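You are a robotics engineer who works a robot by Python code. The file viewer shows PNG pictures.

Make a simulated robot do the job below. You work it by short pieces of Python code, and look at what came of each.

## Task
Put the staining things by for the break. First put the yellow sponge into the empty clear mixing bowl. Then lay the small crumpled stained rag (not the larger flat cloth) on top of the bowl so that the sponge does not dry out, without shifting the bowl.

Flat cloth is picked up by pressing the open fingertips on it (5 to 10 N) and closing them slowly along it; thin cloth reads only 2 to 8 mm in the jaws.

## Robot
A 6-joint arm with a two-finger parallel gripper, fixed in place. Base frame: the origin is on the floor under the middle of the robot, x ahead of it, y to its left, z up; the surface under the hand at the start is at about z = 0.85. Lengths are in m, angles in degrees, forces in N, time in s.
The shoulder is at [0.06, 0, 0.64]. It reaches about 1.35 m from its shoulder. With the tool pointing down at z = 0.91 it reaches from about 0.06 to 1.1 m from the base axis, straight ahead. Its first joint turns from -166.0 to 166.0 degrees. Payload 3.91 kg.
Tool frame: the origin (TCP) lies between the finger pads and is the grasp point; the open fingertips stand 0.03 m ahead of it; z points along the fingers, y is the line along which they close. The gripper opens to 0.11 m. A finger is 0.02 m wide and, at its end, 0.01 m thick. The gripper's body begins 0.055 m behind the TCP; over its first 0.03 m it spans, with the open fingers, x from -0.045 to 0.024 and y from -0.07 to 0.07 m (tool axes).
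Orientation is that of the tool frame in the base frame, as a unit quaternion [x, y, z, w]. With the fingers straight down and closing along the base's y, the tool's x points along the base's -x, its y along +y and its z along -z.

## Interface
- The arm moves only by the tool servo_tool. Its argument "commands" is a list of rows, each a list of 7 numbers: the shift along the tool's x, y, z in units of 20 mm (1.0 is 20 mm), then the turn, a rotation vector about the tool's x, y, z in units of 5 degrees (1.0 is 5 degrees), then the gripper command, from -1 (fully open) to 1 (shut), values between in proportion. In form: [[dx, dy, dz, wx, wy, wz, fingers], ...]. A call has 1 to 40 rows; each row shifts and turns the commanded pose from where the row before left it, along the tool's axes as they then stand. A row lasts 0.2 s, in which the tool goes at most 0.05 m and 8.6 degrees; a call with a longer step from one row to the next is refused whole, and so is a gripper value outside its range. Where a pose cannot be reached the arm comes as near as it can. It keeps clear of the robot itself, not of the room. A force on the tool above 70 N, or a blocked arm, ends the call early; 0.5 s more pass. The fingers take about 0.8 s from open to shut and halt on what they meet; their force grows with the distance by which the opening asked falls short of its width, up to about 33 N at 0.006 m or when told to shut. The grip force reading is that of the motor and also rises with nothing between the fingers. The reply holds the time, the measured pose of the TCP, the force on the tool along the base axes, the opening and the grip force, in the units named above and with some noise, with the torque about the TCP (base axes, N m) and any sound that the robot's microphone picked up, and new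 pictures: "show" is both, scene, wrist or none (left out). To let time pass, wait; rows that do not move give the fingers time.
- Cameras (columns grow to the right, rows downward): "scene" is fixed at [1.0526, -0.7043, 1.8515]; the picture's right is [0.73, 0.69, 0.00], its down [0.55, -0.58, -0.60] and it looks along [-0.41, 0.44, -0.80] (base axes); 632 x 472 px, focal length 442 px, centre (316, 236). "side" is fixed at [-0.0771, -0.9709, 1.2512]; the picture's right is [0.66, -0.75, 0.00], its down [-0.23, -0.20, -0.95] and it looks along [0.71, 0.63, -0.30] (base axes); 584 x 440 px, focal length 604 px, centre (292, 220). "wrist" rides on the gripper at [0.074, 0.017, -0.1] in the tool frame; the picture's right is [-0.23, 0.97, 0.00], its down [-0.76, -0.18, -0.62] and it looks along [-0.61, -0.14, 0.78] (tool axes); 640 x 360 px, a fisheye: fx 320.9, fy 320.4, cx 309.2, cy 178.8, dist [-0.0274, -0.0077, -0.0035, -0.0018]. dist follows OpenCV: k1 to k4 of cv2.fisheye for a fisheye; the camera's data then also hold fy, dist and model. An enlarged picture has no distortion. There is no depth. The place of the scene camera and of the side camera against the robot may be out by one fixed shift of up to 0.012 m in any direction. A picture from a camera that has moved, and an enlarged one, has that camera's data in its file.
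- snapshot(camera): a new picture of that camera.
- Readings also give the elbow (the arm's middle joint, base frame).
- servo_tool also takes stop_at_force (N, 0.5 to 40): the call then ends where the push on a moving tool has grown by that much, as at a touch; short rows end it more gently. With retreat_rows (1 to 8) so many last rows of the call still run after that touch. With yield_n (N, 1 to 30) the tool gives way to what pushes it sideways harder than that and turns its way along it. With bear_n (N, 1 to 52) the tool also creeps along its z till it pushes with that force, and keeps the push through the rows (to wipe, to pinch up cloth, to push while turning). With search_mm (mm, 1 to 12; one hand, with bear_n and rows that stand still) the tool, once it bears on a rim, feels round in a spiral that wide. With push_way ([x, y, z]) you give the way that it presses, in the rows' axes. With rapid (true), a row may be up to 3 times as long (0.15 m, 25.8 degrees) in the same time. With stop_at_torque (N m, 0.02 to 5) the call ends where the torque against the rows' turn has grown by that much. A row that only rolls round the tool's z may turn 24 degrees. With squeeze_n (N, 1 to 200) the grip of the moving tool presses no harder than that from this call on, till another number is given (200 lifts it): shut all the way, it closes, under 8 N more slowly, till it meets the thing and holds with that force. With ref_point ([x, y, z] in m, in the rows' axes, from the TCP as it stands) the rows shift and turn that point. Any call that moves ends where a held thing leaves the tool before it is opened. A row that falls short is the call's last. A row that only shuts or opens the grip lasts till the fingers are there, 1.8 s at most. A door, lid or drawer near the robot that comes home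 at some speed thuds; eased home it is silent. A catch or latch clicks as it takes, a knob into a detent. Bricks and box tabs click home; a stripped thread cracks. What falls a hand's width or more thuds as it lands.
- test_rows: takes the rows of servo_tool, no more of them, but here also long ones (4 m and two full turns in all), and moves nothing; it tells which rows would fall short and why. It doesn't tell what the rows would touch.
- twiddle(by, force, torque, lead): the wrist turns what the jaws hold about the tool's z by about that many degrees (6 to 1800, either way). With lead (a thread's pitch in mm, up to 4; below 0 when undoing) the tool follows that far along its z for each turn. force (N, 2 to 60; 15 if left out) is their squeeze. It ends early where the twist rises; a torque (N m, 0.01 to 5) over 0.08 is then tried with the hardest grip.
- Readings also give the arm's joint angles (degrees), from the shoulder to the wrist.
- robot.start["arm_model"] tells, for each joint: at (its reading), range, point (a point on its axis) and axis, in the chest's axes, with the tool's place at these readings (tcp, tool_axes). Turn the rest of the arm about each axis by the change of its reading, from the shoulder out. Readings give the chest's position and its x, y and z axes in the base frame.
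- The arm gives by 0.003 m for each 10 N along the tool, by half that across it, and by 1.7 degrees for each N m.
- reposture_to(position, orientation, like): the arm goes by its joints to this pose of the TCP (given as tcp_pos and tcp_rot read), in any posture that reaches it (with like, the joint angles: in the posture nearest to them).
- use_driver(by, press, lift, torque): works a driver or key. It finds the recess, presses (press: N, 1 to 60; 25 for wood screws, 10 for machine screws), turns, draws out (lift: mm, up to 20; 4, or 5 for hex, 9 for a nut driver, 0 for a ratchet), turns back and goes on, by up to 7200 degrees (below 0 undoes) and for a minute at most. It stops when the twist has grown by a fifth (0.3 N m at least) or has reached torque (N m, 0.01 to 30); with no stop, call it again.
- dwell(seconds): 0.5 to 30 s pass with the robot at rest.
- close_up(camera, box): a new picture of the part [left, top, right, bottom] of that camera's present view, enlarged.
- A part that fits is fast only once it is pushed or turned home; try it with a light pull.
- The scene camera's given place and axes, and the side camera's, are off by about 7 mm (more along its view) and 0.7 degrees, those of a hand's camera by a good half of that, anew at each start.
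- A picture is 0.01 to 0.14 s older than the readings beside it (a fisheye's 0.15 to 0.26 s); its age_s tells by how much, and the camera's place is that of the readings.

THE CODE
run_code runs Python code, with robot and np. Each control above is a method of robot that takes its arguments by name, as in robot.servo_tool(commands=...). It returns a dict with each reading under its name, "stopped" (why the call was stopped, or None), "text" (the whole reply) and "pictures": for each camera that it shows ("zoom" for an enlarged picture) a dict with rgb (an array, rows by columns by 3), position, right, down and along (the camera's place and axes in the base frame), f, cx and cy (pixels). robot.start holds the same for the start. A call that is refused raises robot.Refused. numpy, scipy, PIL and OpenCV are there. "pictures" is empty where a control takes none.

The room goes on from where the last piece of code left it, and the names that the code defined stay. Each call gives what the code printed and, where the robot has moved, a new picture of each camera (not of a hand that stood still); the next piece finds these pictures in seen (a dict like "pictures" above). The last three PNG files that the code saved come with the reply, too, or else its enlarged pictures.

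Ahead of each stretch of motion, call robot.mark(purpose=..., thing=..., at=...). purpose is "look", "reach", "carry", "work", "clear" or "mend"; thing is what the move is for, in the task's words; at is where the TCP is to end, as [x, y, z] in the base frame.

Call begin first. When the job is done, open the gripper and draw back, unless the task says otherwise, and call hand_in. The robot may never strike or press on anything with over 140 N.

Request:
begin()

```text
The code runs in /workdir/runs/start0.
clock: 0.0
tcp_pos: [0.6748, -0.1626, 1.1552]
tcp_rot: [0.0, 1.0, 0.0, -0.002]
ft_force: [-0.2, -0.3, -1.2]
ft_torque: [-0.01, -0.01, -0.02]
gripper_width: 0.11
grip_force: 0.1
joint angles: [15.0, 5.1, 0.0, 75.3, 0.0, 99.4, -15.0]
elbow: [0.1557, -0.0253, 1.2271]
chest position: [0.0611, -0.0012, 0.6398]
chest axes: [[1.0, 0.0002, -0.0033], [-0.0002, 1.0, 0.0006], [0.0033, -0.0006, 1.0]]
at 0 s; pictures: scene, wrist, side
```

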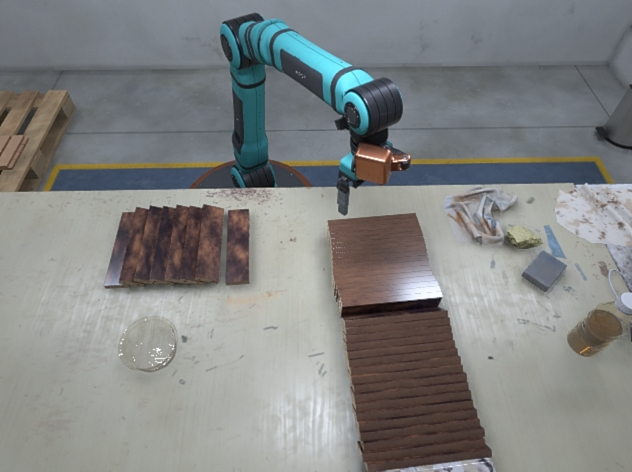

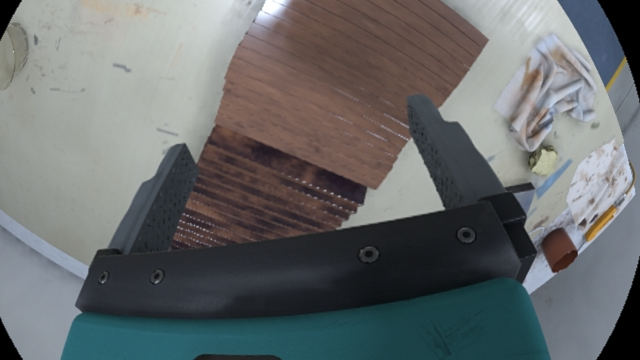

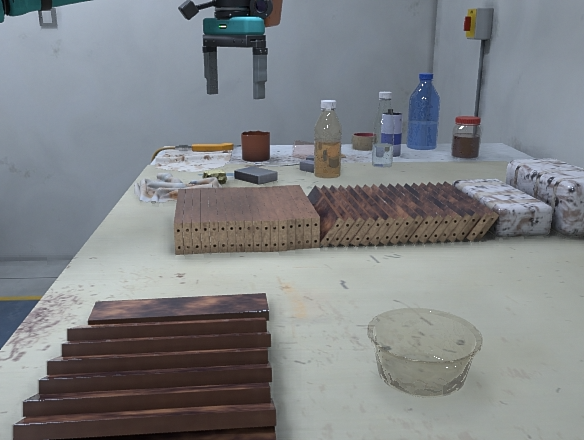

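```python
print(robot.start.keys())
print(robot.start['arm_model'])
from PIL import Image
def save(p,name): Image.fromarray(p['rgb']).save(name)
z1=robot.close_up(camera='scene',box=[430,170,570,275]); save(z1['pictures']['zoom'],'a.png')
z2=robot.close_up(camera='scene',box=[95,300,205,385]); save(z2['pictures']['zoom'],'b.png')
z3=robot.close_up(camera='side',box=[125,140,265,230]); save(z3['pictures']['zoom'],'c.png')
for z in (z1,z2,z3):
    print({k:v for k,v in z['pictures']['zoom'].items() if k!='rgb'}, z['pictures']['zoom']['rgb'].shape)
for c,p in robot.start['pictures'].items(): print(c,{k:v for k,v in p.items() if k!='rgb'})
```

```text
dict_keys(['stopped', 'text', 'clock', 'tcp_pos', 'tcp_rot', 'ft_force', 'ft_torque', 'gripper_width', 'grip_force', 'joint angles', 'elbow', 'chest position', 'chest axes', 'pictures', 'arm_model'])
{'at': [14.97, 5.14, 0.0, 75.31, 0.04, 99.43, -14.98], 'range': [[-164.0, 164.0], [-84.0, 118.0], [0.0, 0.0], [2.0, 147.0], [-164.0, 164.0], [-115.0, 115.0], [-172.0, 172.0]], 'point': [[-0.0016, 0.0003, -0.1493], [-0.0021, 0.0004, 0.0007], [0.0127, -0.0036, 0.1779], [0.0917, -0.0248, 0.5873], [0.2509, -0.0674, 0.6625], [0.6051, -0.1621, 0.7255], [0.6055, -0.1622, 0.6555]], 'axis': [[0.0033, -0.0006, -1.0], [0.2583, 0.9661, 0.0002], [0.0, 0.0, 0.0], [0.2583, 0.9661, 0.0002], [0.9521, -0.2546, 0.1693], [0.2582, 0.9661, 0.0009], [0.0056, -0.0006, -1.0]], 'slides': [False, False, False, False, False, False, False], 'tcp': [0.6063, -0.1623, 0.5205], 'tool_axes': [[-1.0, -0.0003, -0.0056], [-0.0003, 1.0, -0.0006], [0.0056, -0.0006, -1.0]]}
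{'position': array([ 1.0526, -0.7043,  1.8515]), 'right': array([0.7259, 0.6878, 0.    ]), 'down': array([ 0.5505, -0.581 , -0.5994]), 'along': array([-0.4123,  0.4351, -0.8004]), 'f': 1988.9, 'cx': -511.1, 'cy': 296.7, 'age_s': 0.033} (472, 632, 3)
{'position': array([ 1.0526, -0.7043,  1.8515]), 'right': array([0.7259, 0.6878, 0.    ]), 'down': array([ 0.5505, -0.581 , -0.5994]), 'along': array([-0.4123,  0.4351, -0.8004]), 'f': 2456.9, 'cx': 1237.8, 'cy': -355.4, 'age_s': 0.033} (472, 632, 3)
{'position': array([-0.0771, -0.9709,  1.2512]), 'right': array([ 0.6643, -0.7475,  0.    ]), 'down': array([-0.2259, -0.2008, -0.9532]), 'along': array([ 0.7125,  0.6332, -0.3022]), 'f': 2521.4, 'cx': 696.6, 'cy': 366.0, 'age_s': 0.032} (440, 584, 3)
scene {'position': array([ 1.0526, -0.7043,  1.8515]), 'right': array([0.7259, 0.6878, 0.    ]), 'down': array([ 0.5505, -0.581 , -0.5994]), 'along': array([-0.4123,  0.4351, -0.8004]), 'f': 442.4, 'cx': 316.0, 'cy': 236.0, 'age_s': 0.033}
wrist {'position': array([ 0.6014, -0.146 ,  1.2537]), 'right': array([0.2282, 0.9736, 0.0013]), 'down': array([ 0.7622, -0.1795,  0.6219]), 'along': array([ 0.6058, -0.141 , -0.7831]), 'f': 320.9, 'cx': 309.2, 'cy': 178.8, 'fy': 320.4, 'dist': array([-0.0274, -0.0077, -0.0035, -0.0018]), 'model': 'fisheye', 'age_s': 0.164}
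side {'position': array([-0.0771, -0.9709,  1.2512]), 'right': array([ 0.6643, -0.7475,  0.    ]), 'down': array([-0.2259, -0.2008, -0.9532]), 'along': array([ 0.7125,  0.6332, -0.3022]), 'f': 604.4, 'cx': 292.0, 'cy': 220.0, 'age_s': 0.032}
at 0 s; pictures: a.png, b.png, c.png
```

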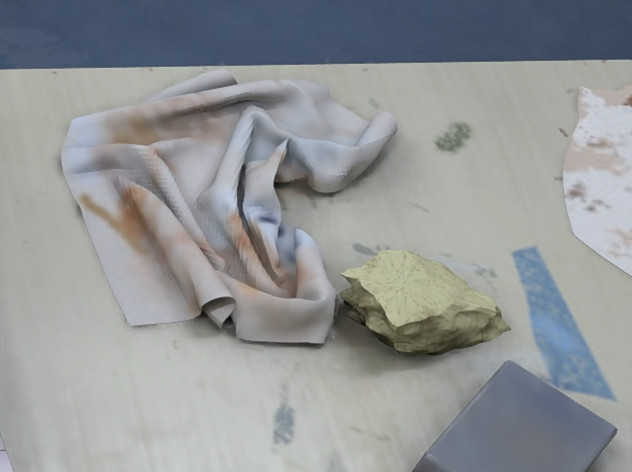

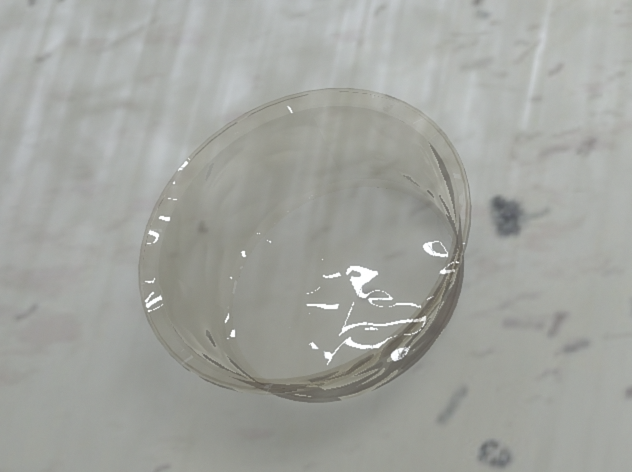

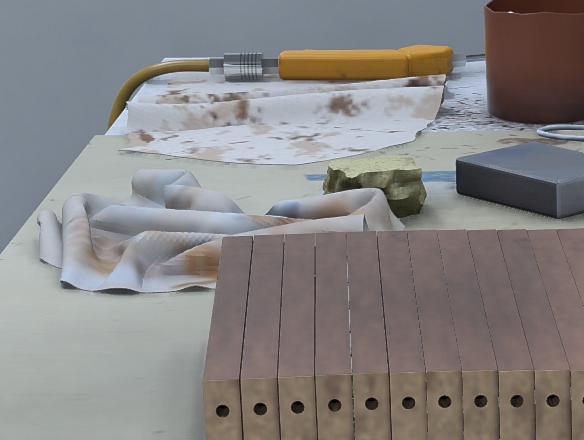

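```python
import cv2
from scipy.spatial.transform import Rotation as Rot
def ray(p,u,v):
    if p.get('model')=='fisheye':
        K=np.array([[p['f'],0,p['cx']],[0,p['fy'],p['cy']],[0,0,1]])
        x,y=cv2.fisheye.undistortPoints(np.array([[[u,v]]],float),K,np.array(p['dist']))[0,0]
    else:
        x=(u-p['cx'])/p['f']; y=(v-p['cy'])/p['f']
    d=x*np.array(p['right'])+y*np.array(p['down'])+np.array(p['along'])
    return np.array(p['position']),d/np.linalg.norm(d)
def onz(p,u,v,z):
    o,d=ray(p,u,v); return o+d*(z-o[2])/d[2]
def tri(*obs):
    A=np.zeros((3,3));b=np.zeros(3);rs=[]
    for p,u,v in obs:
        o,d=ray(p,u,v);M=np.eye(3)-np.outer(d,d);A+=M;b+=M@o;rs.append((o,M))
    X=np.linalg.solve(A,b)
    return X,[round(float(np.linalg.norm(M@(X-o))),4) for o,M in rs]
def proj(p,X):
    d=np.array(X)-np.array(p['position']); c=np.array([d@p['right'],d@p['down'],d@p['along']])
    if p.get('model')=='fisheye':
        r=np.hypot(c[0],c[1]); th=np.arctan2(r,c[2]);k=p['dist']; td=th*(1+k[0]*th**2+k[1]*th**4+k[2]*th**6+k[3]*th**8)
        return np.array([p['cx']+p['f']*td*c[0]/r,p['cy']+p['fy']*td*c[1]/r])
    return np.array([p['cx']+p['f']*c[0]/c[2],p['cy']+p['f']*c[1]/c[2]])
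np.set_printoptions(precision=4,suppress=True)
Z1,Z2,Z3=[z['pictures']['zoom'] for z in (z1,z2,z3)]
Z4=robot.close_up(camera='side',box=[355,295,495,400])['pictures']['zoom'];save(Z4,'a.png')
Z5=robot.close_up(camera='wrist',box=[480,20,630,190])['pictures']['zoom'];save(Z5,'b.png')
Z6=robot.close_up(camera='scene',box=[480,160,632,370])['pictures']['zoom'];save(Z6,'c.png')
print(tri((Z1,405,285),(Z3,373,163)))
print('rag', [onz(Z1,u,v,0.85) for u,v in [(130,325),(325,343),(72,120),(392,120),(220,72),(62,160)]])
print('bowl',onz(Z2,305,240,0.92))
```

```text
(array([0.9522, 0.2126, 0.8897]), [0.0043, 0.0043])
rag [array([0.8415, 0.0986, 0.85  ]), array([0.9366, 0.1697, 0.85  ]), array([0.7196, 0.2184, 0.85  ]), array([0.8762, 0.3667, 0.85  ]), array([0.7687, 0.3257, 0.85  ]), array([0.7347, 0.1838, 0.85  ])]
bowl [ 0.5064 -0.6716  0.92  ]
at 0 s; pictures: a.png, b.png, c.png
```

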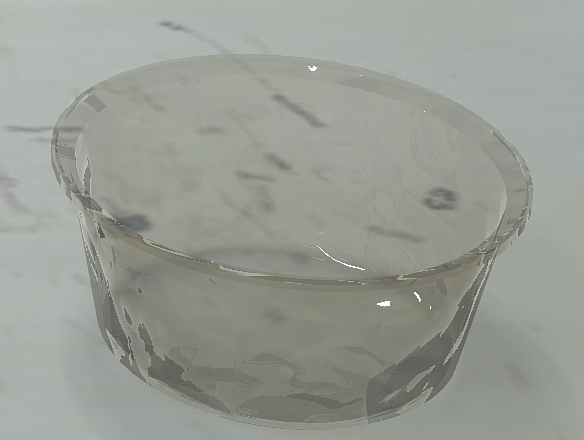

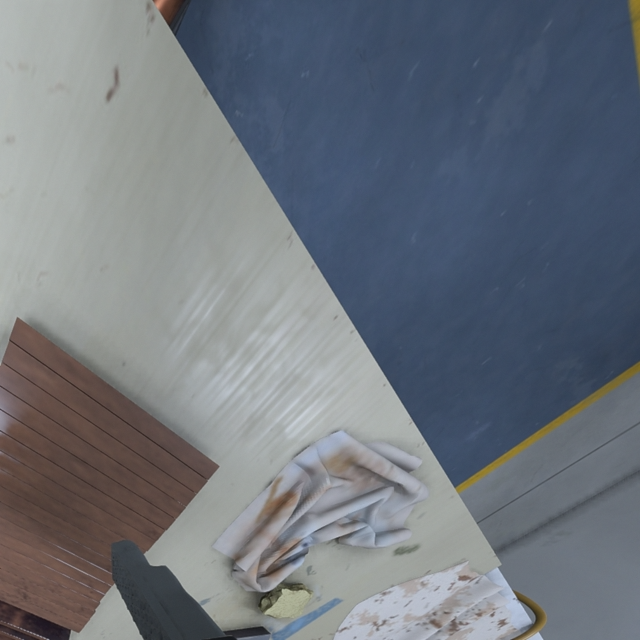

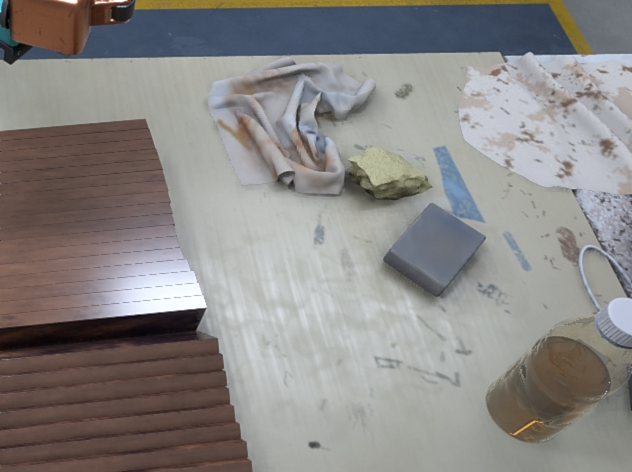

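```python
from scipy.optimize import least_squares
P2=[(139,265),(150,215),(185,160),(250,108),(335,88),(400,102),(450,150),(470,215),(260,393),(190,370),(150,320)]
P4=[(51,150),(80,95),(160,63),(260,54),(380,68),(470,105),(525,165),(533,200),(500,252),(420,280),(340,285),(250,278),(150,250),(80,208)]
def res(x):
    return [np.linalg.norm(onz(p,u,v,x[2])[:2]-x[:2])-x[3] for p,P in((Z2,P2),(Z4,P4)) for u,v in P]
r=least_squares(res,[0.5,-0.67,0.92,0.07]);print(r.x,np.abs(r.fun).max())
for p,P in((Z2,P2),(Z4,P4)):
  for z in (0.90,0.91,0.92):
    r2=least_squares(lambda x:[np.linalg.norm(onz(p,u,v,z)[:2]-x[:2])-x[2] for u,v in P],[0.5,-0.67,0.07]);print(z,r2.x,np.abs(r2.fun).max())
# table marks
print('mark',tri((Z2,507,215),(Z4,133,221)),tri((Z2,494,454),(Z4,441,198)))
def ortho(p,x0,x1,y0,y1,z,s=2000,grid=0.05):
    # picture: right = +y ; down=+x
    xs=np.arange(x0,x1,1/s);ys=np.arange(y0,y1,1/s)
    Y,X=np.meshgrid(ys,xs);D=np.stack([X,Y,np.full_like(X,z)],-1)-p['position']
    a=D@p['right'];b=D@p['down'];c=D@p['along']
    if p.get('model')=='fisheye':
        r=np.hypot(a,b);th=np.arctan2(r,c);k=p['dist'];td=th*(1+k[0]*th**2+k[1]*th**4+k[2]*th**6+k[3]*th**8)
        u=p['cx']+p['f']*td*a/r;v=p['cy']+p['fy']*td*b/r
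    else:
        u=p['cx']+p['f']*a/c;v=p['cy']+p['f']*b/c
    im=cv2.remap(p['rgb'],u.astype('f4'),v.astype('f4'),cv2.INTER_CUBIC).copy()
    for x in np.arange(np.ceil(x0/grid)*grid,x1,grid):
        i=int(round((x-x0)*s));cv2.line(im,(0,i),(im.shape[1],i),(255,0,0),1);cv2.putText(im,'x%.2f'%x,(2,i-2),0,0.4,(255,255,0),1)
    for y in np.arange(np.ceil(y0/grid)*grid,y1,grid):
        j=int(round((y-y0)*s));cv2.line(im,(j,0),(j,im.shape[0]),(255,0,0),1);cv2.putText(im,'y%.2f'%y,(j+2,12),0,0.4,(255,255,0),1)
    return im
Image.fromarray(ortho(Z1,0.68,1.08,0.05,0.42,0.865)).save('a.png')
Image.fromarray(ortho(Z5,0.68,1.08,0.05,0.42,0.865)).save('b.png')
Image.fromarray(ortho(robot.start['pictures']['scene'],0.1,1.4,-0.9,0.6,0.85,s=600,grid=0.1)).save('c.png')
```

```text
[ 0.4988 -0.668   0.9125  0.066 ] 0.00427294188916931
0.9 [ 0.4922 -0.6696  0.0658] 0.0013359832800579619
0.91 [ 0.4981 -0.67    0.0651] 0.0013219425974294319
0.92 [ 0.5039 -0.6703  0.0644] 0.001307901668203812
0.9 [ 0.5194 -0.6549  0.0695] 0.002483108503986864
0.91 [ 0.5024 -0.6639  0.0675] 0.0024124049293547944
0.92 [ 0.4854 -0.6729  0.0655] 0.002341701385429315
mark (array([ 0.5231, -0.6024,  0.8581]), [0.0009, 0.0009]) (array([ 0.6024, -0.667 ,  0.8566]), [0.0021, 0.0021])
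at 0 s; pictures: a.png, b.png, c.png
```

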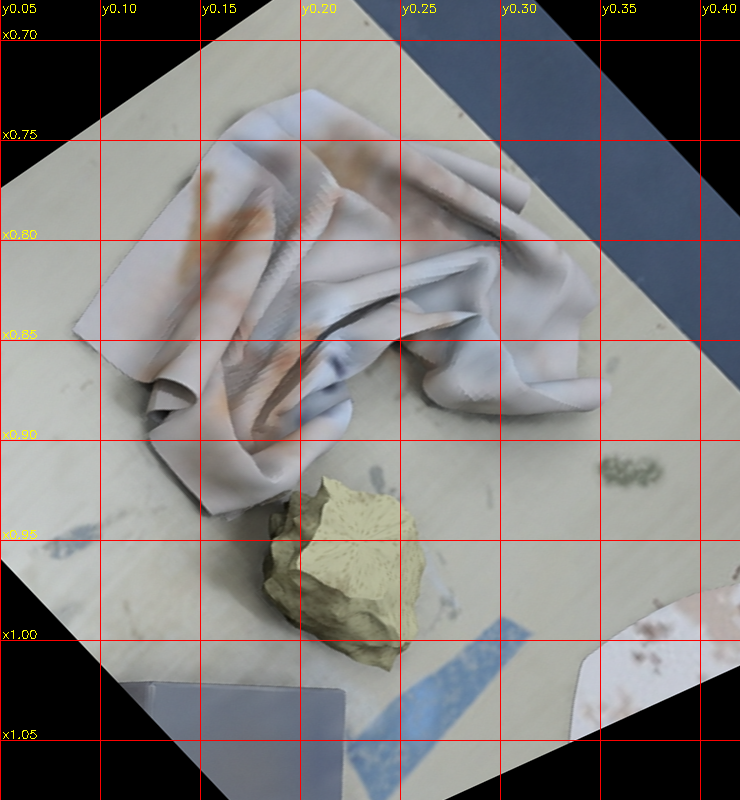

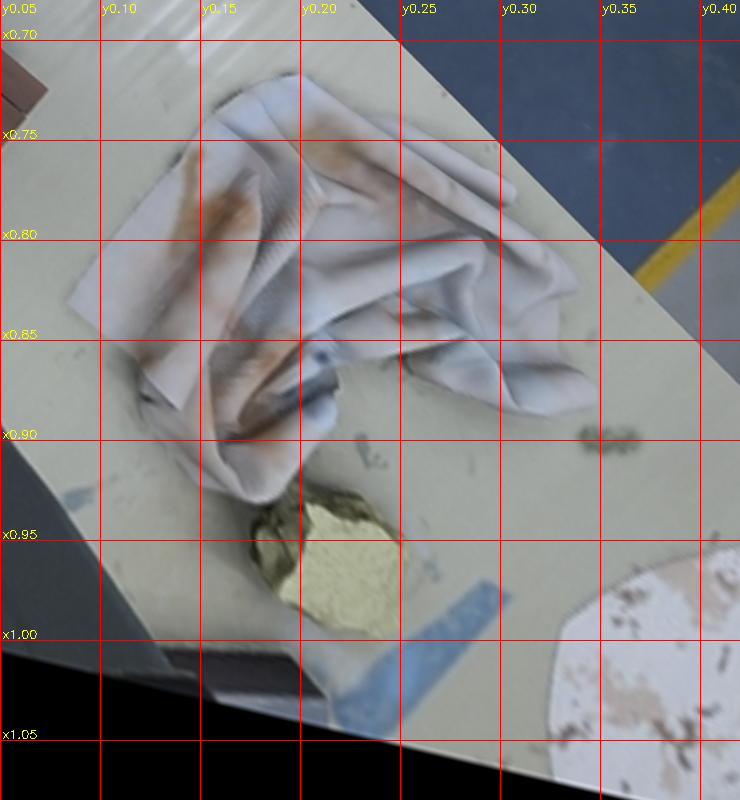

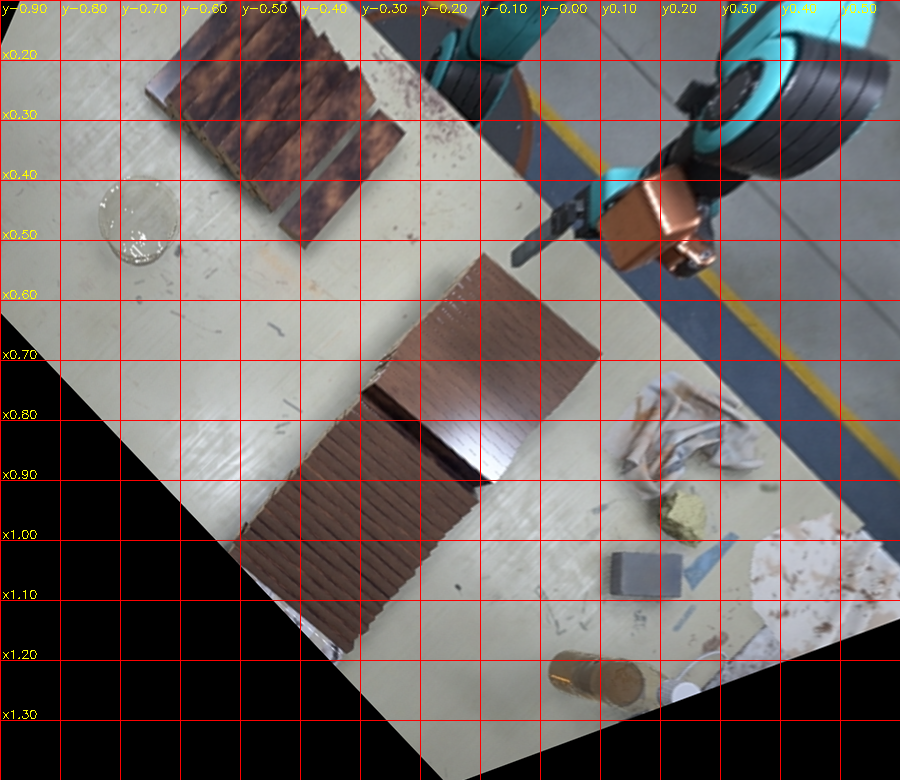

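```python
S1=robot.close_up(camera='scene',box=[485,205,575,272])['pictures']['zoom'];save(S1,'a.png')
S2=robot.close_up(camera='side',box=[180,150,260,210])['pictures']['zoom'];save(S2,'b.png')
def Rdown(psi): return Rot.from_euler('z',psi,degrees=True)*Rot.from_quat([0,1,0,0])
state={'p':np.array(robot.start['tcp_pos']),'R':Rot.from_quat(robot.start['tcp_rot']),'g':-1.0}
def gcmd(w): return float(np.clip(1-2*w/0.11,-1,1))
def upd(r,g=None):
    state['p']=np.array(r['tcp_pos']);state['R']=Rot.from_quat(r['tcp_rot'])
    if g is not None: state['g']=g
    print({k:r[k] for k in ('stopped','clock','tcp_pos','tcp_rot','ft_force','gripper_width','grip_force','joint angles') if k in r})
def rows_from(poses):
    p,R=state['p'],state['R'];rows=[]
    for q,Q,g in poses:
        d=R.inv().apply(q-p)/0.02; w=np.degrees((R.inv()*Q).as_rotvec())/5
        rows.append([*map(float,d),*map(float,w),float(g)]);p,R=q,Q
    return rows
def plan(way,R1=None,g1=None,vmax=0.04,acc=0.012,wmax=7,smooth=3,n=None):
    P=np.array([state['p']]+[np.array(w,float) for w in way])
    if len(P)>2:
        for _ in range(smooth):
            Q=[P[0]]
            for a,b in zip(P[:-1],P[1:]): Q+= [0.75*a+0.25*b,0.25*a+0.75*b]
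            Q.append(P[-1]);P=np.array(Q)
    s=np.r_[0,np.cumsum(np.linalg.norm(np.diff(P,axis=0),axis=1))];L=s[-1]
    R0=state['R'];R1=R0 if R1 is None else R1;g0=state['g'];g1=g0 if g1 is None else g1
    rv=(R0.inv()*R1).as_rotvec();ang=np.degrees(np.linalg.norm(rv))
    N=n or 1
    while True:
        k=np.arange(N);v=np.minimum(np.minimum((k+0.7)*acc,(N-k-0.3)*acc),vmax)
        if n or (v.sum()>=L and v.max()/v.sum()*ang<=wmax):break
        N+=1
    f=np.cumsum(v)/v.sum()
    return [(np.array([np.interp(t*L,s,P[:,i]) for i in range(3)]),R0*Rot.from_rotvec(rv*t),g0+(g1-g0)*t) for t in f]
def go(poses,**kw):
    r=robot.servo_tool(commands=rows_from(poses),**kw);upd(r,poses[-1][2]);return r
t=robot.test_rows(commands=rows_from([(np.array([0.955,0.21,1.0]),Rdown(30),-1),(np.array([0.96,0.215,0.885]),Rdown(30),-1),(np.array([0.93,0.19,1.08]),Rdown(30),-1),(np.array([0.5,-0.668,1.05]),Rdown(-35),-1),(np.array([0.5,-0.668,0.89]),Rdown(-35),-1),(np.array([0.82,0.22,1.25]),Rdown(30),-1)]));print(t['text'])
```

```text
would fall short: row 6 (row 6: joint 5 at its end (1 is at the shoulder); short by 0.046 m and 3.0 degrees; no clear posture reaches the last pose from here; it does with the tool turned by [15.0, -26.0, 0.0] degrees about the base axes)
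at 0 s; pictures: scene, wrist, side, a.png, b.png
```

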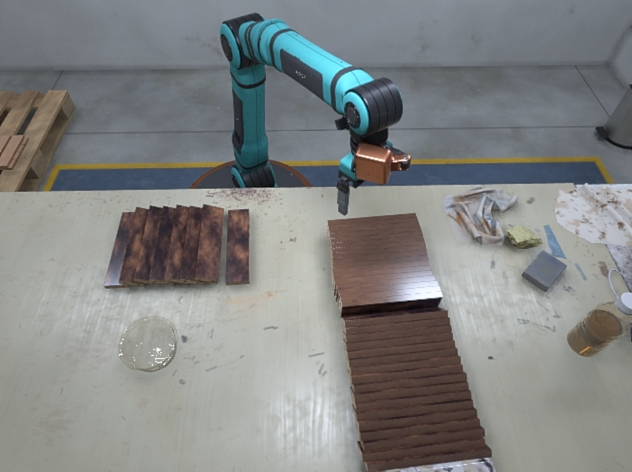

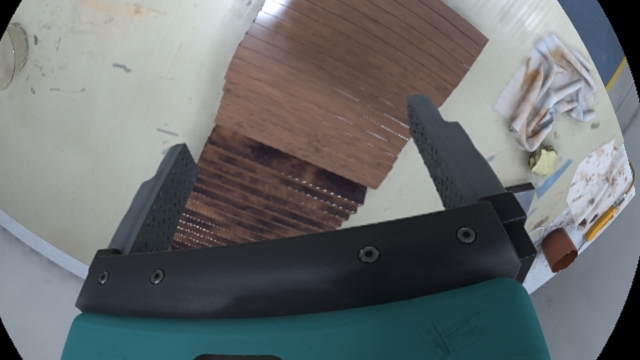

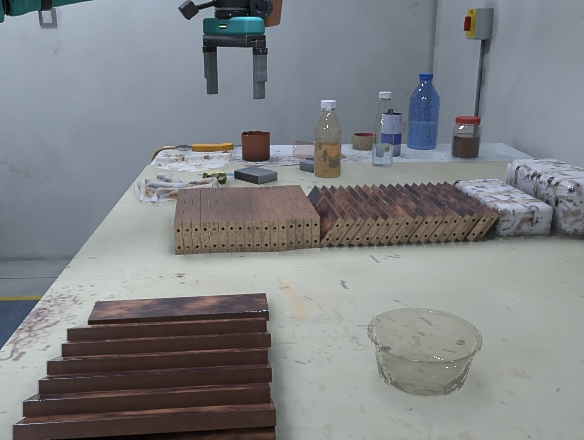

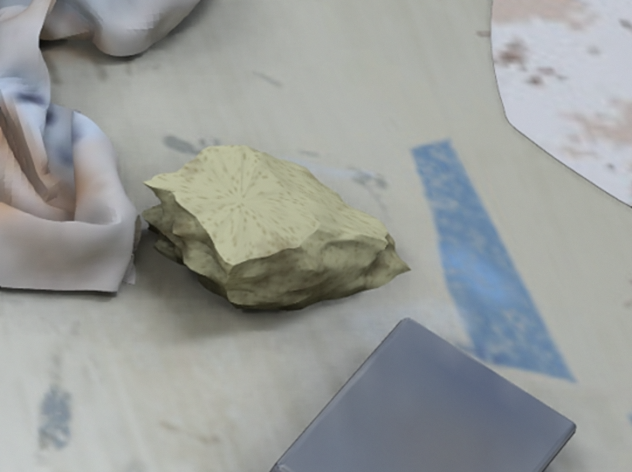

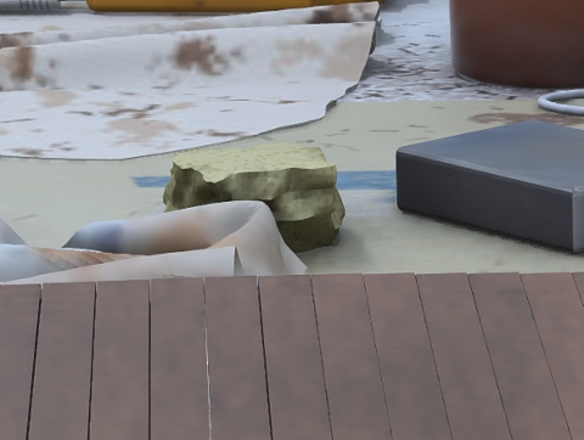

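```python
robot.mark(purpose='reach',thing='yellow sponge',at=[0.957,0.208,0.887])
r=go(plan([[0.92,0.17,1.09],[0.953,0.205,0.985]],Rdown(35),gcmd(0.095)))
W1=robot.snapshot(camera='wrist')['pictures']['wrist']
Image.fromarray(ortho(W1,0.85,1.10,0.08,0.35,0.885,s=3000,grid=0.025)).save('a.png')
Image.fromarray(ortho(W1,0.85,1.10,0.08,0.35,0.85,s=3000,grid=0.025)).save('b.png')
u,v=proj(W1,[0.957,0.21,0.87]);print(u,v)
W1z=robot.close_up(camera='wrist',box=[int(u-90),max(0,int(v-70)),int(u+90),int(v+70)])['pictures']['zoom'];save(W1z,'c.png')
```

```text
{'stopped': None, 'clock': 4.8, 'tcp_pos': [0.9523, 0.2047, 0.9884], 'tcp_rot': [-0.301, 0.954, -0.003, 0.0], 'ft_force': [0.1, 0.2, -0.4], 'gripper_width': 0.095, 'grip_force': 0.1, 'joint angles': [-13.0, 33.6, 0.0, 51.7, -0.4, 94.2, -21.9]}
314.4077258080118 77.66803978781097
at 5 s; pictures: scene, wrist, side, a.png, b.png, c.png
```

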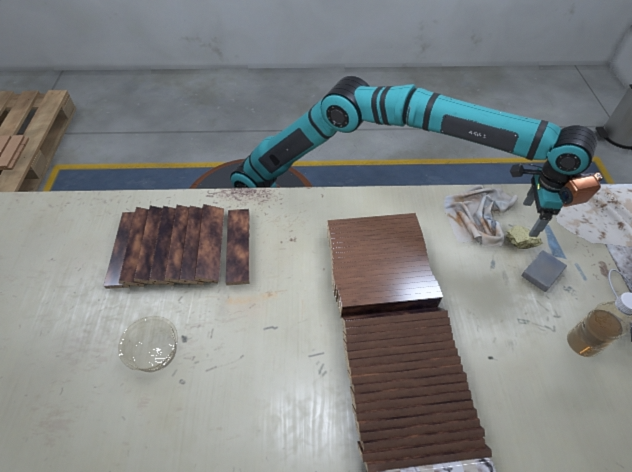

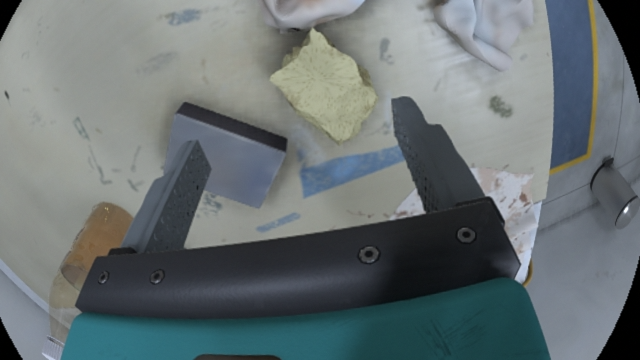

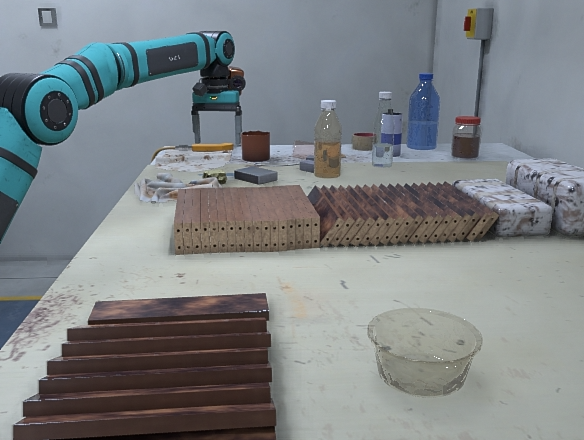

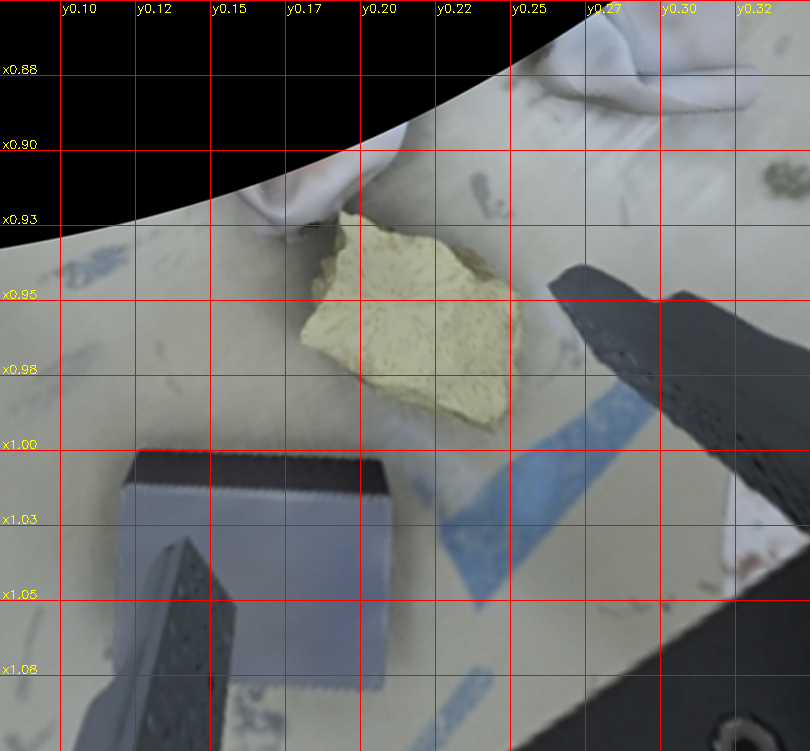

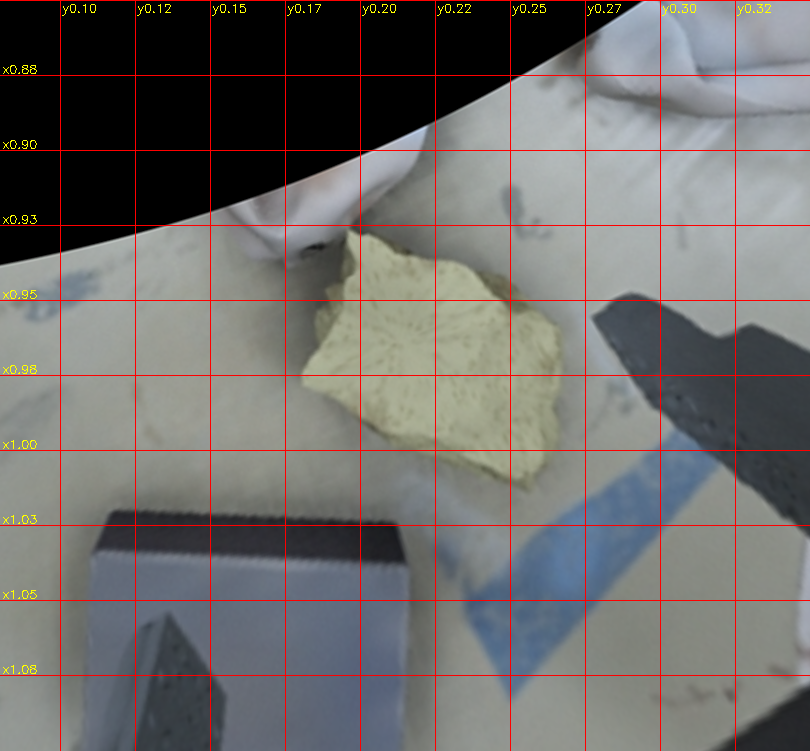

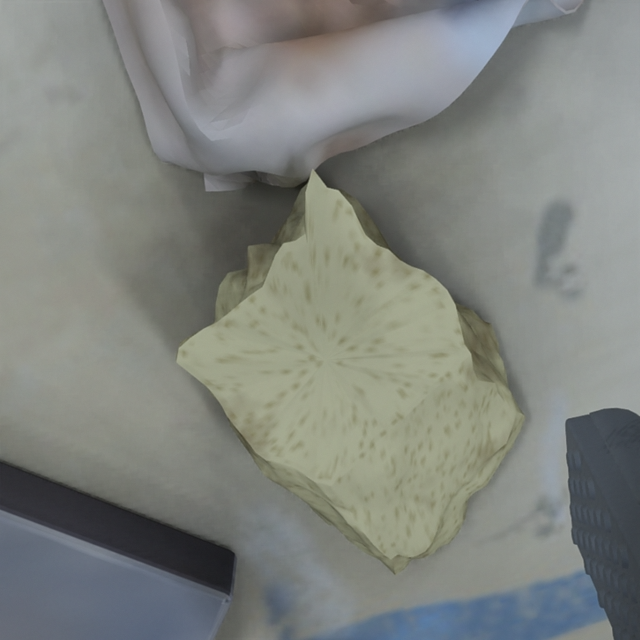

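```python
for n,a,b in [('c1',(313,171),(146,183)),('c2',(180,350),(230,266)),('centre',(322,360),(240,203)),('tip',(396,573),(410,269)),('block top',(230,598),(407,319))]:
    print(n,tri((W1z,*a),(S1,*b)))
W0=robot.start['pictures']['wrist']
# table marks through the ortho pictures
def px(p,X): return (p,*proj(p,X))
print('green', tri((W1,500,106),px(Z1,[0.915,0.365,0.865])), tri((W1,500,106),px(Z5,[0.90,0.354,0.865])))
print('tape', tri(px(W1,[1.083,0.25,0.85]),(S1,575,381)))
print('tape2', tri(px(W1,[0.993,0.306,0.85]),(S1,411,149)),tri(px(W1,[0.993,0.306,0.85]),px(Z5,[0.969,0.291,0.865])))
print('mark', tri((W1z,555,225),(S1,180,143)))
F=robot.close_up(camera='side',box=[175,85,265,160])['pictures']['zoom'];save(F,'a.png')
F2=robot.close_up(camera='scene',box=[500,160,610,245])['pictures']['zoom'];save(F2,'b.png')
for s in (-1,1):
    X=state['p']+state['R'].apply([0,s*0.0475,0.03]);print(proj(F,X),proj(F2,X),proj(W1,X))
```

```text
c1 (array([0.9213, 0.1941, 0.8834]), [0.0006, 0.0006])
c2 (array([0.9644, 0.1815, 0.8813]), [0.0011, 0.0011])
centre (array([0.9533, 0.2093, 0.8848]), [0.0004, 0.0004])
tip (array([1.0147, 0.258 , 0.8499]), [0.0008, 0.0008])
block top (array([1.0257, 0.2135, 0.8723]), [0.0009, 0.0009])
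green (array([0.9137, 0.3694, 0.8597]), [0.0012, 0.0012]) (array([0.9151, 0.3797, 0.8454]), [0.0004, 0.0004])
tape (array([1.0856, 0.2517, 0.8488]), [0.0017, 0.0017])
tape2 (array([0.9875, 0.2996, 0.8644]), [0.0015, 0.0015]) (array([0.9925, 0.3121, 0.8437]), [0.0044, 0.0044])
mark (array([0.917 , 0.2505, 0.853 ]), [0.0006, 0.0006])
[379.1338 364.7095] [181.7015 399.148 ] [215.0843 152.268 ]
[168.4491 361.2959] [153.3272 244.3207] [409.8179 112.9924]
at 5 s; pictures: a.png, b.png
```

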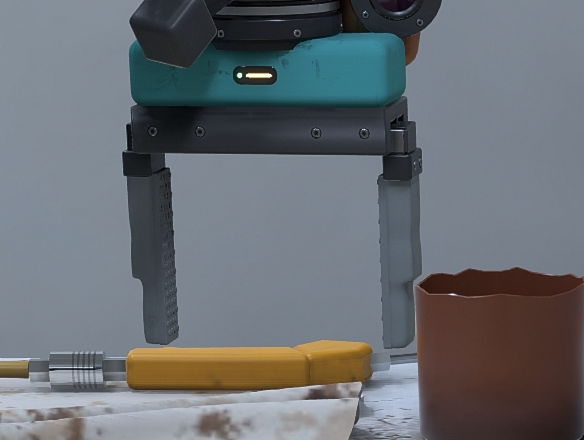

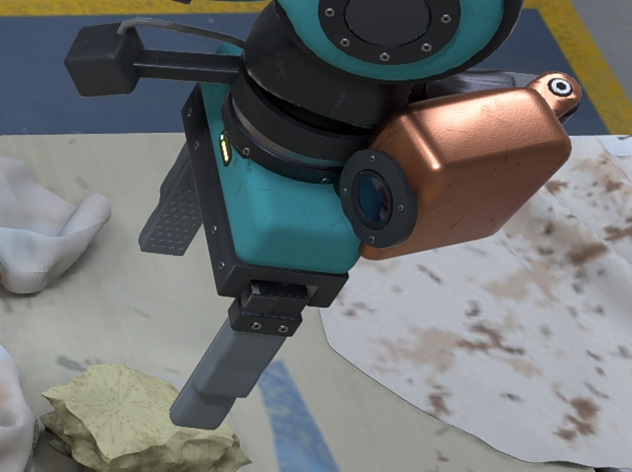

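```python
robot.mark(purpose='reach',thing='yellow sponge',at=[0.959,0.217,0.887])
ps=plan([[0.959,0.217,0.945],[0.959,0.217,0.887]],Rdown(63),gcmd(0.082),vmax=0.014,acc=0.006)
# finish the turn before the fingertips come level with the sponge
R0=state['R'];rv=(R0.inv()*Rdown(63)).as_rotvec();z0=state['p'][2];g0=state['g']
ps2=[]
for p,_,g in ps:
    t=min(1,(z0-p[2])/(z0-0.925));ps2.append((p,R0*Rot.from_rotvec(rv*t),g0+(gcmd(0.082)-g0)*t))
print(np.array(rows_from(ps2)))
r=go(ps2)
```

```text
[[-0.0532  0.0273  0.1826 -0.0034 -0.0021 -0.3227 -0.7136]
 [-0.1309  0.0625  0.4435 -0.0083 -0.0051 -0.7838 -0.6805]
 [-0.1841  0.0726  0.609  -0.0114 -0.007  -1.0762 -0.6351]
 [-0.1445  0.0419  0.6222 -0.0116 -0.0071 -1.0989 -0.5887]
 [-0.0939  0.0179  0.633  -0.0118 -0.0072 -1.1176 -0.5414]
 [-0.049   0.0045  0.6384 -0.0119 -0.0073 -1.1269 -0.4938]
 [-0.0096 -0.0002  0.6403 -0.0007 -0.0005 -0.0695 -0.4909]
 [-0.     -0.      0.6404  0.      0.      0.     -0.4909]
 [-0.     -0.      0.4666  0.      0.      0.     -0.4909]
 [-0.     -0.      0.1921  0.      0.      0.     -0.4909]]
{'stopped': None, 'clock': 7.3, 'tcp_pos': [0.9591, 0.2169, 0.8856], 'tcp_rot': [-0.522, 0.853, 0.0, 0.002], 'ft_force': [-0.4, 0.6, 0.5], 'gripper_width': 0.0821, 'grip_force': 0.1, 'joint angles': [-13.6, 33.8, 0.0, 62.1, 0.1, 83.6, -49.3]}
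at 7 s; pictures: scene, wrist, side
```

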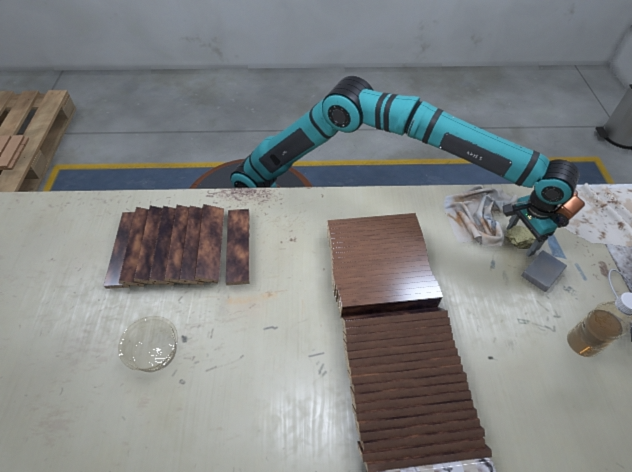

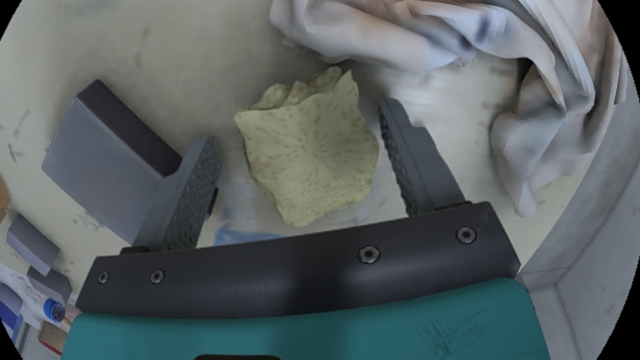

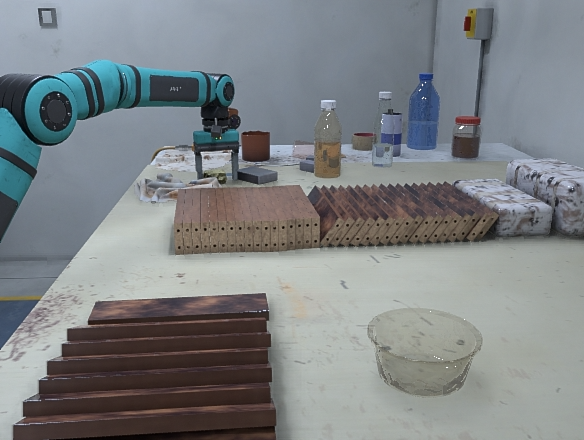

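```python
W2=seen['wrist']
r=robot.servo_tool(commands=[[0,0,0,0,0,0,1]],squeeze_n=9);upd(r,1)
```

```text
{'stopped': None, 'clock': 11.3, 'tcp_pos': [0.9579, 0.2173, 0.886], 'tcp_rot': [-0.522, 0.853, 0.0, 0.003], 'ft_force': [0.1, 1.0, 0.1], 'gripper_width': 0.0368, 'grip_force': 5.6, 'joint angles': [-13.6, 33.7, 0.0, 62.3, 0.1, 83.4, -49.3]}
at 11 s; pictures: scene, wrist, side
```

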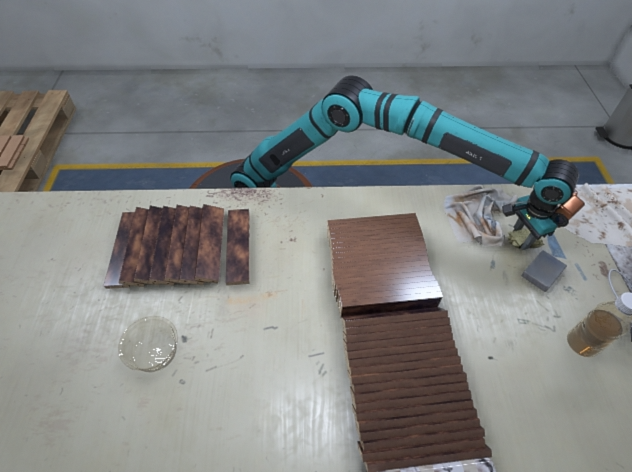

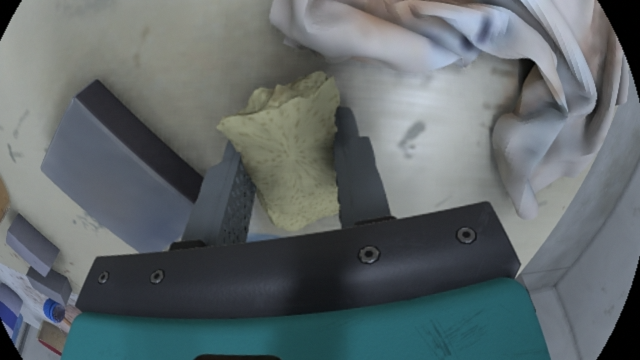

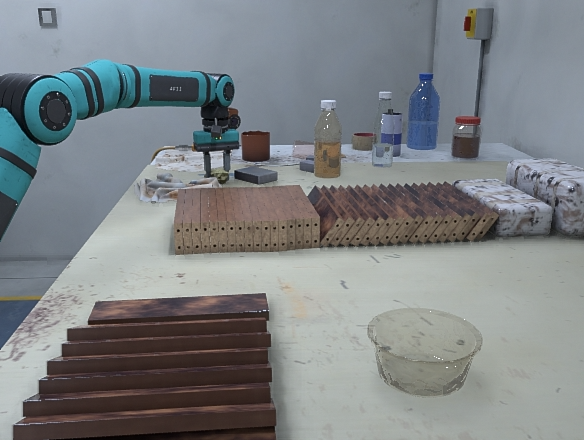

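```python
robot.mark(purpose='carry',thing='yellow sponge',at=[0.499,-0.668,0.892])
ps=plan([[0.958,0.217,1.0],[0.90,0.105,1.06],[0.55,-0.57,1.06],[0.499,-0.668,1.03],[0.499,-0.668,0.98]],Rdown(0),1,vmax=0.045,acc=0.01)
print(len(ps)); print(robot.test_rows(commands=rows_from(ps))['text'])
r=go(ps)
W3=robot.snapshot(camera='wrist')['pictures']['wrist']
Image.fromarray(ortho(W3,0.39,0.61,-0.78,-0.56,0.91,s=3000,grid=0.025)).save('a.png')
B1=robot.close_up(camera='side',box=[325,220,535,405])['pictures']['zoom'];save(B1,'b.png')
B2=robot.close_up(camera='scene',box=[70,270,210,385])['pictures']['zoom'];save(B2,'c.png')
```

```text
30
every row is in reach
{'stopped': None, 'clock': 18.7, 'tcp_pos': [0.5013, -0.6704, 0.978], 'tcp_rot': [0.001, 1.0, 0.002, -0.001], 'ft_force': [-0.2, -0.3, -0.7], 'gripper_width': 0.0352, 'grip_force': 5.8, 'joint angles': [56.6, 20.2, 0.0, 73.9, 0.1, 86.0, -56.6]}
at 19 s; pictures: scene, wrist, side, a.png, b.png, c.png
```

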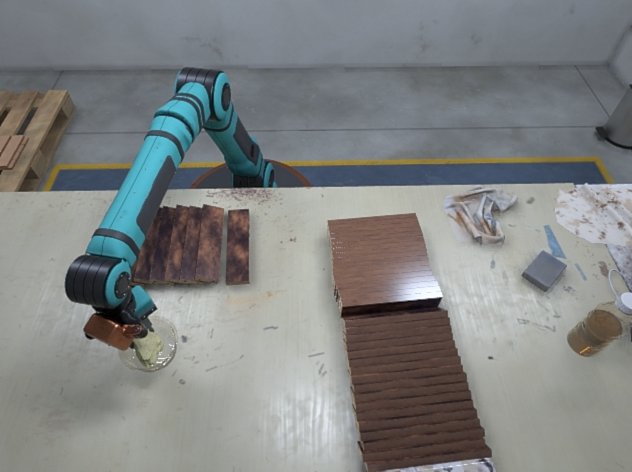

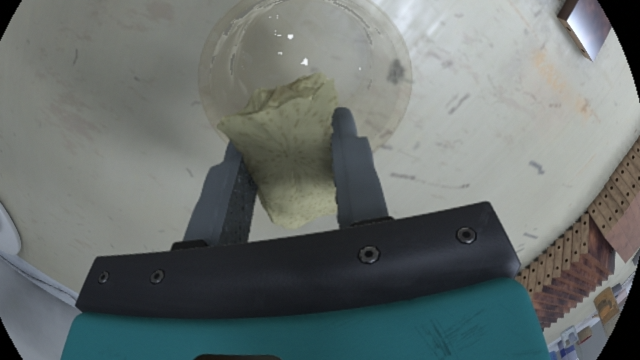

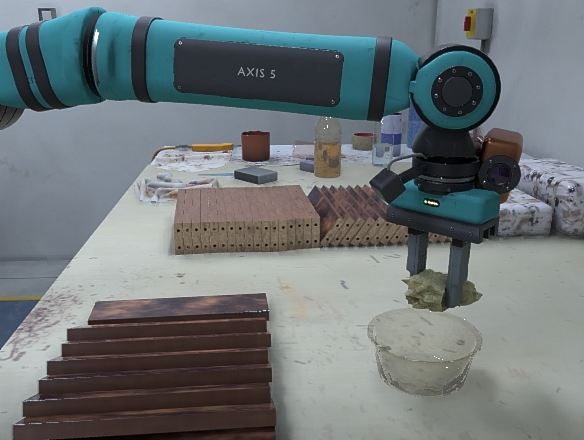

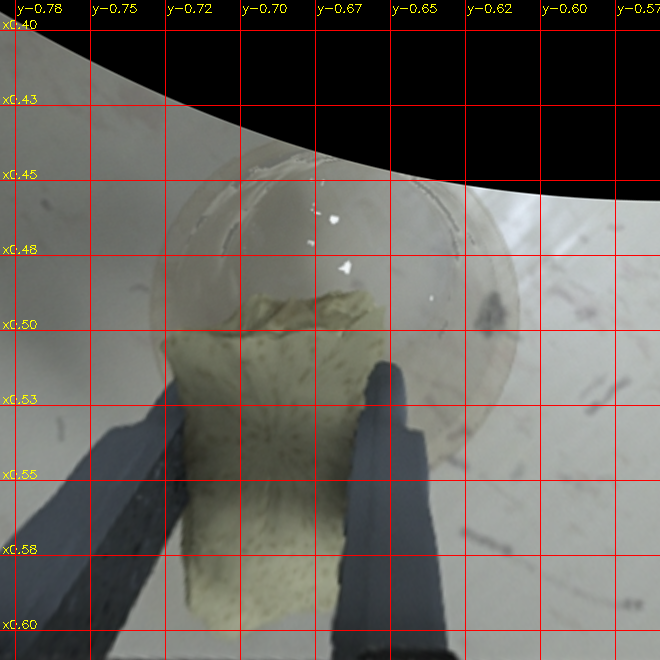

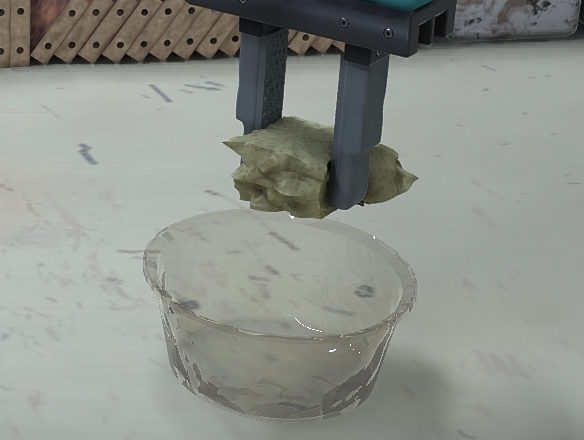

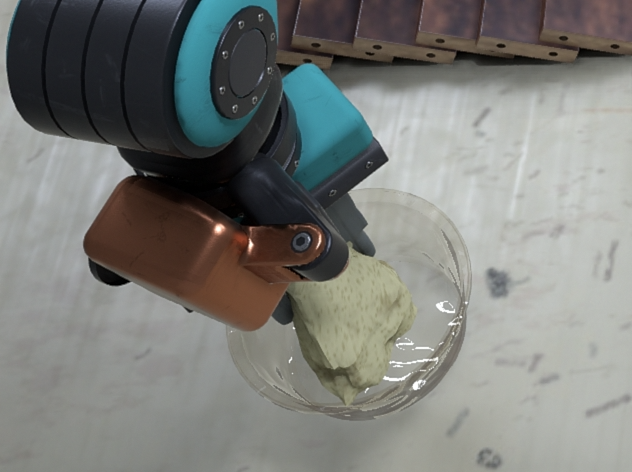

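```python
for s in (-1,1):
  for xx in (-0.01,0.01):
    X=state['p']+state['R'].apply([xx,s*(0.0176+0.01),0.03]);print(X,proj(B1,X),proj(B2,X),proj(W3,X))
print('tip',tri((B1,419,178),(B2,347,405)))
print('c1',tri((B1,222,143),(W3,337,78)))
print('mark',tri((W3,396,71),(B2,498,282)),tri((W3,396,71),(B1,188,305)))
PW=[(198,75),(203,40),(222,12),(204,108),(412,70),(405,35),(385,8),(407,105),(390,133)]
for z in (0.895,0.90,0.905,0.91):
    r2=least_squares(lambda x:[np.linalg.norm(onz(W3,u,v,z)[:2]-x[:2])-x[2] for u,v in PW],[0.5,-0.67,0.07]);print(z,r2.x,np.abs(r2.fun).max())
print([onz(W3,u,v,0.96) for u,v in [(255,91),(322,73),(335,78)]],[onz(W3,u,v,0.975) for u,v in [(217,124),(280,226),(335,212)]])
print([onz(B2,u,v,0.96) for u,v in [(417,312),(390,370),(347,405),(300,355)]])
print('bottom',[onz(Z4,u,v,0.857) for u,v in [(120,362),(200,413),(320,429),(420,405),(455,365)]])
```

```text
[ 0.5112 -0.6979  0.9479] [356.4421 213.2634] [294.9724 319.3767] [254.9149 160.5343]
[ 0.4912 -0.6979  0.9479] [336.1973 227.4017] [273.8808 294.461 ] [241.5385 126.7865]
[ 0.5113 -0.6427  0.9481] [254.9451 180.2439] [384.1564 248.1699] [364.8889 138.9636]
[ 0.4913 -0.6427  0.9481] [233.6539 193.013 ] [362.8281 224.4556] [358.6984 101.8623]
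tip (array([ 0.5692, -0.7039,  0.9477]), [0.0014, 0.0014])
c1 (array([ 0.4639, -0.6505,  0.9857]), [0.0002, 0.0002])
mark (array([ 0.5185, -0.6028,  0.8487]), [0.0005, 0.0005]) (array([ 0.5128, -0.6066,  0.8638]), [0.0002, 0.0002])
0.895 [ 0.4973 -0.6693  0.067 ] 0.0006141099182091769
0.9 [ 0.4954 -0.6688  0.0651] 0.0005973492084884874
0.905 [ 0.4935 -0.6683  0.0633] 0.0005805884348153711
0.91 [ 0.4917 -0.6678  0.0615] 0.0005638275486002514
[array([ 0.4712, -0.6828,  0.96  ]), array([ 0.4702, -0.6553,  0.96  ]), array([ 0.4734, -0.6509,  0.96  ])] [array([ 0.4746, -0.6969,  0.975 ]), array([ 0.5323, -0.6892,  0.975 ]), array([ 0.5292, -0.6625,  0.975 ])]
[array([ 0.5607, -0.6524,  0.96  ]), array([ 0.5767, -0.6799,  0.96  ]), array([ 0.5763, -0.7052,  0.96  ]), array([ 0.5368, -0.7069,  0.96  ])]
bottom [array([ 0.4558, -0.641 ,  0.857 ]), array([ 0.4493, -0.6711,  0.857 ]), array([ 0.4643, -0.6991,  0.857 ]), array([ 0.4924, -0.7139,  0.857 ]), array([ 0.5169, -0.712 ,  0.857 ])]
at 19 s; pictures: none, as the robot has not moved
```

```python
C1=robot.close_up(camera='side',box=[392,245,496,323])['pictures']['zoom'];save(C1,'a.png')
C2=robot.close_up(camera='scene',box=[105,312,193,378])['pictures']['zoom'];save(C2,'b.png')
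C3=robot.close_up(camera='wrist',box=[195,50,395,245])['pictures']['zoom'];save(C3,'c.png')
for s in (-1,1):
  for xx in (-0.01,0.01):
   for t in (0,0.01):
    X=state['p']+state['R'].apply([xx,s*(0.0176+t),0.03]);print(X,proj(C1,X),proj(C2,X),proj(C3,X))
```

```text
[ 0.5112 -0.6879  0.9479] [320.3215 349.4097] [243.6775 233.1114] [266.5445 361.8687]
[ 0.5112 -0.6979  0.9479] [365.5352 364.1189] [214.9511 256.0472] [210.6274 372.9281]
[ 0.4912 -0.6879  0.9479] [272.0187 382.1676] [206.8463 190.0891] [228.8981 259.1415]
[ 0.4912 -0.6979  0.9479] [317.7368 397.4995] [178.2011 212.6341] [168.7226 272.1004]
[ 0.5113 -0.6527  0.9481] [167.5665 299.7146] [342.7604 154.0009] [471.5876 321.3148]
[ 0.5113 -0.6427  0.9481] [125.899  286.1592] [370.3453 131.9763] [532.2923 309.3084]
[ 0.4913 -0.6527  0.9481] [117.691  330.4128] [305.6664 112.3133] [450.32  211.458]
[ 0.4913 -0.6427  0.9481] [ 75.6299 316.3073] [333.1829  90.6566] [516.1049 197.2911]
at 19 s; pictures: a.png, b.png, c.png
```

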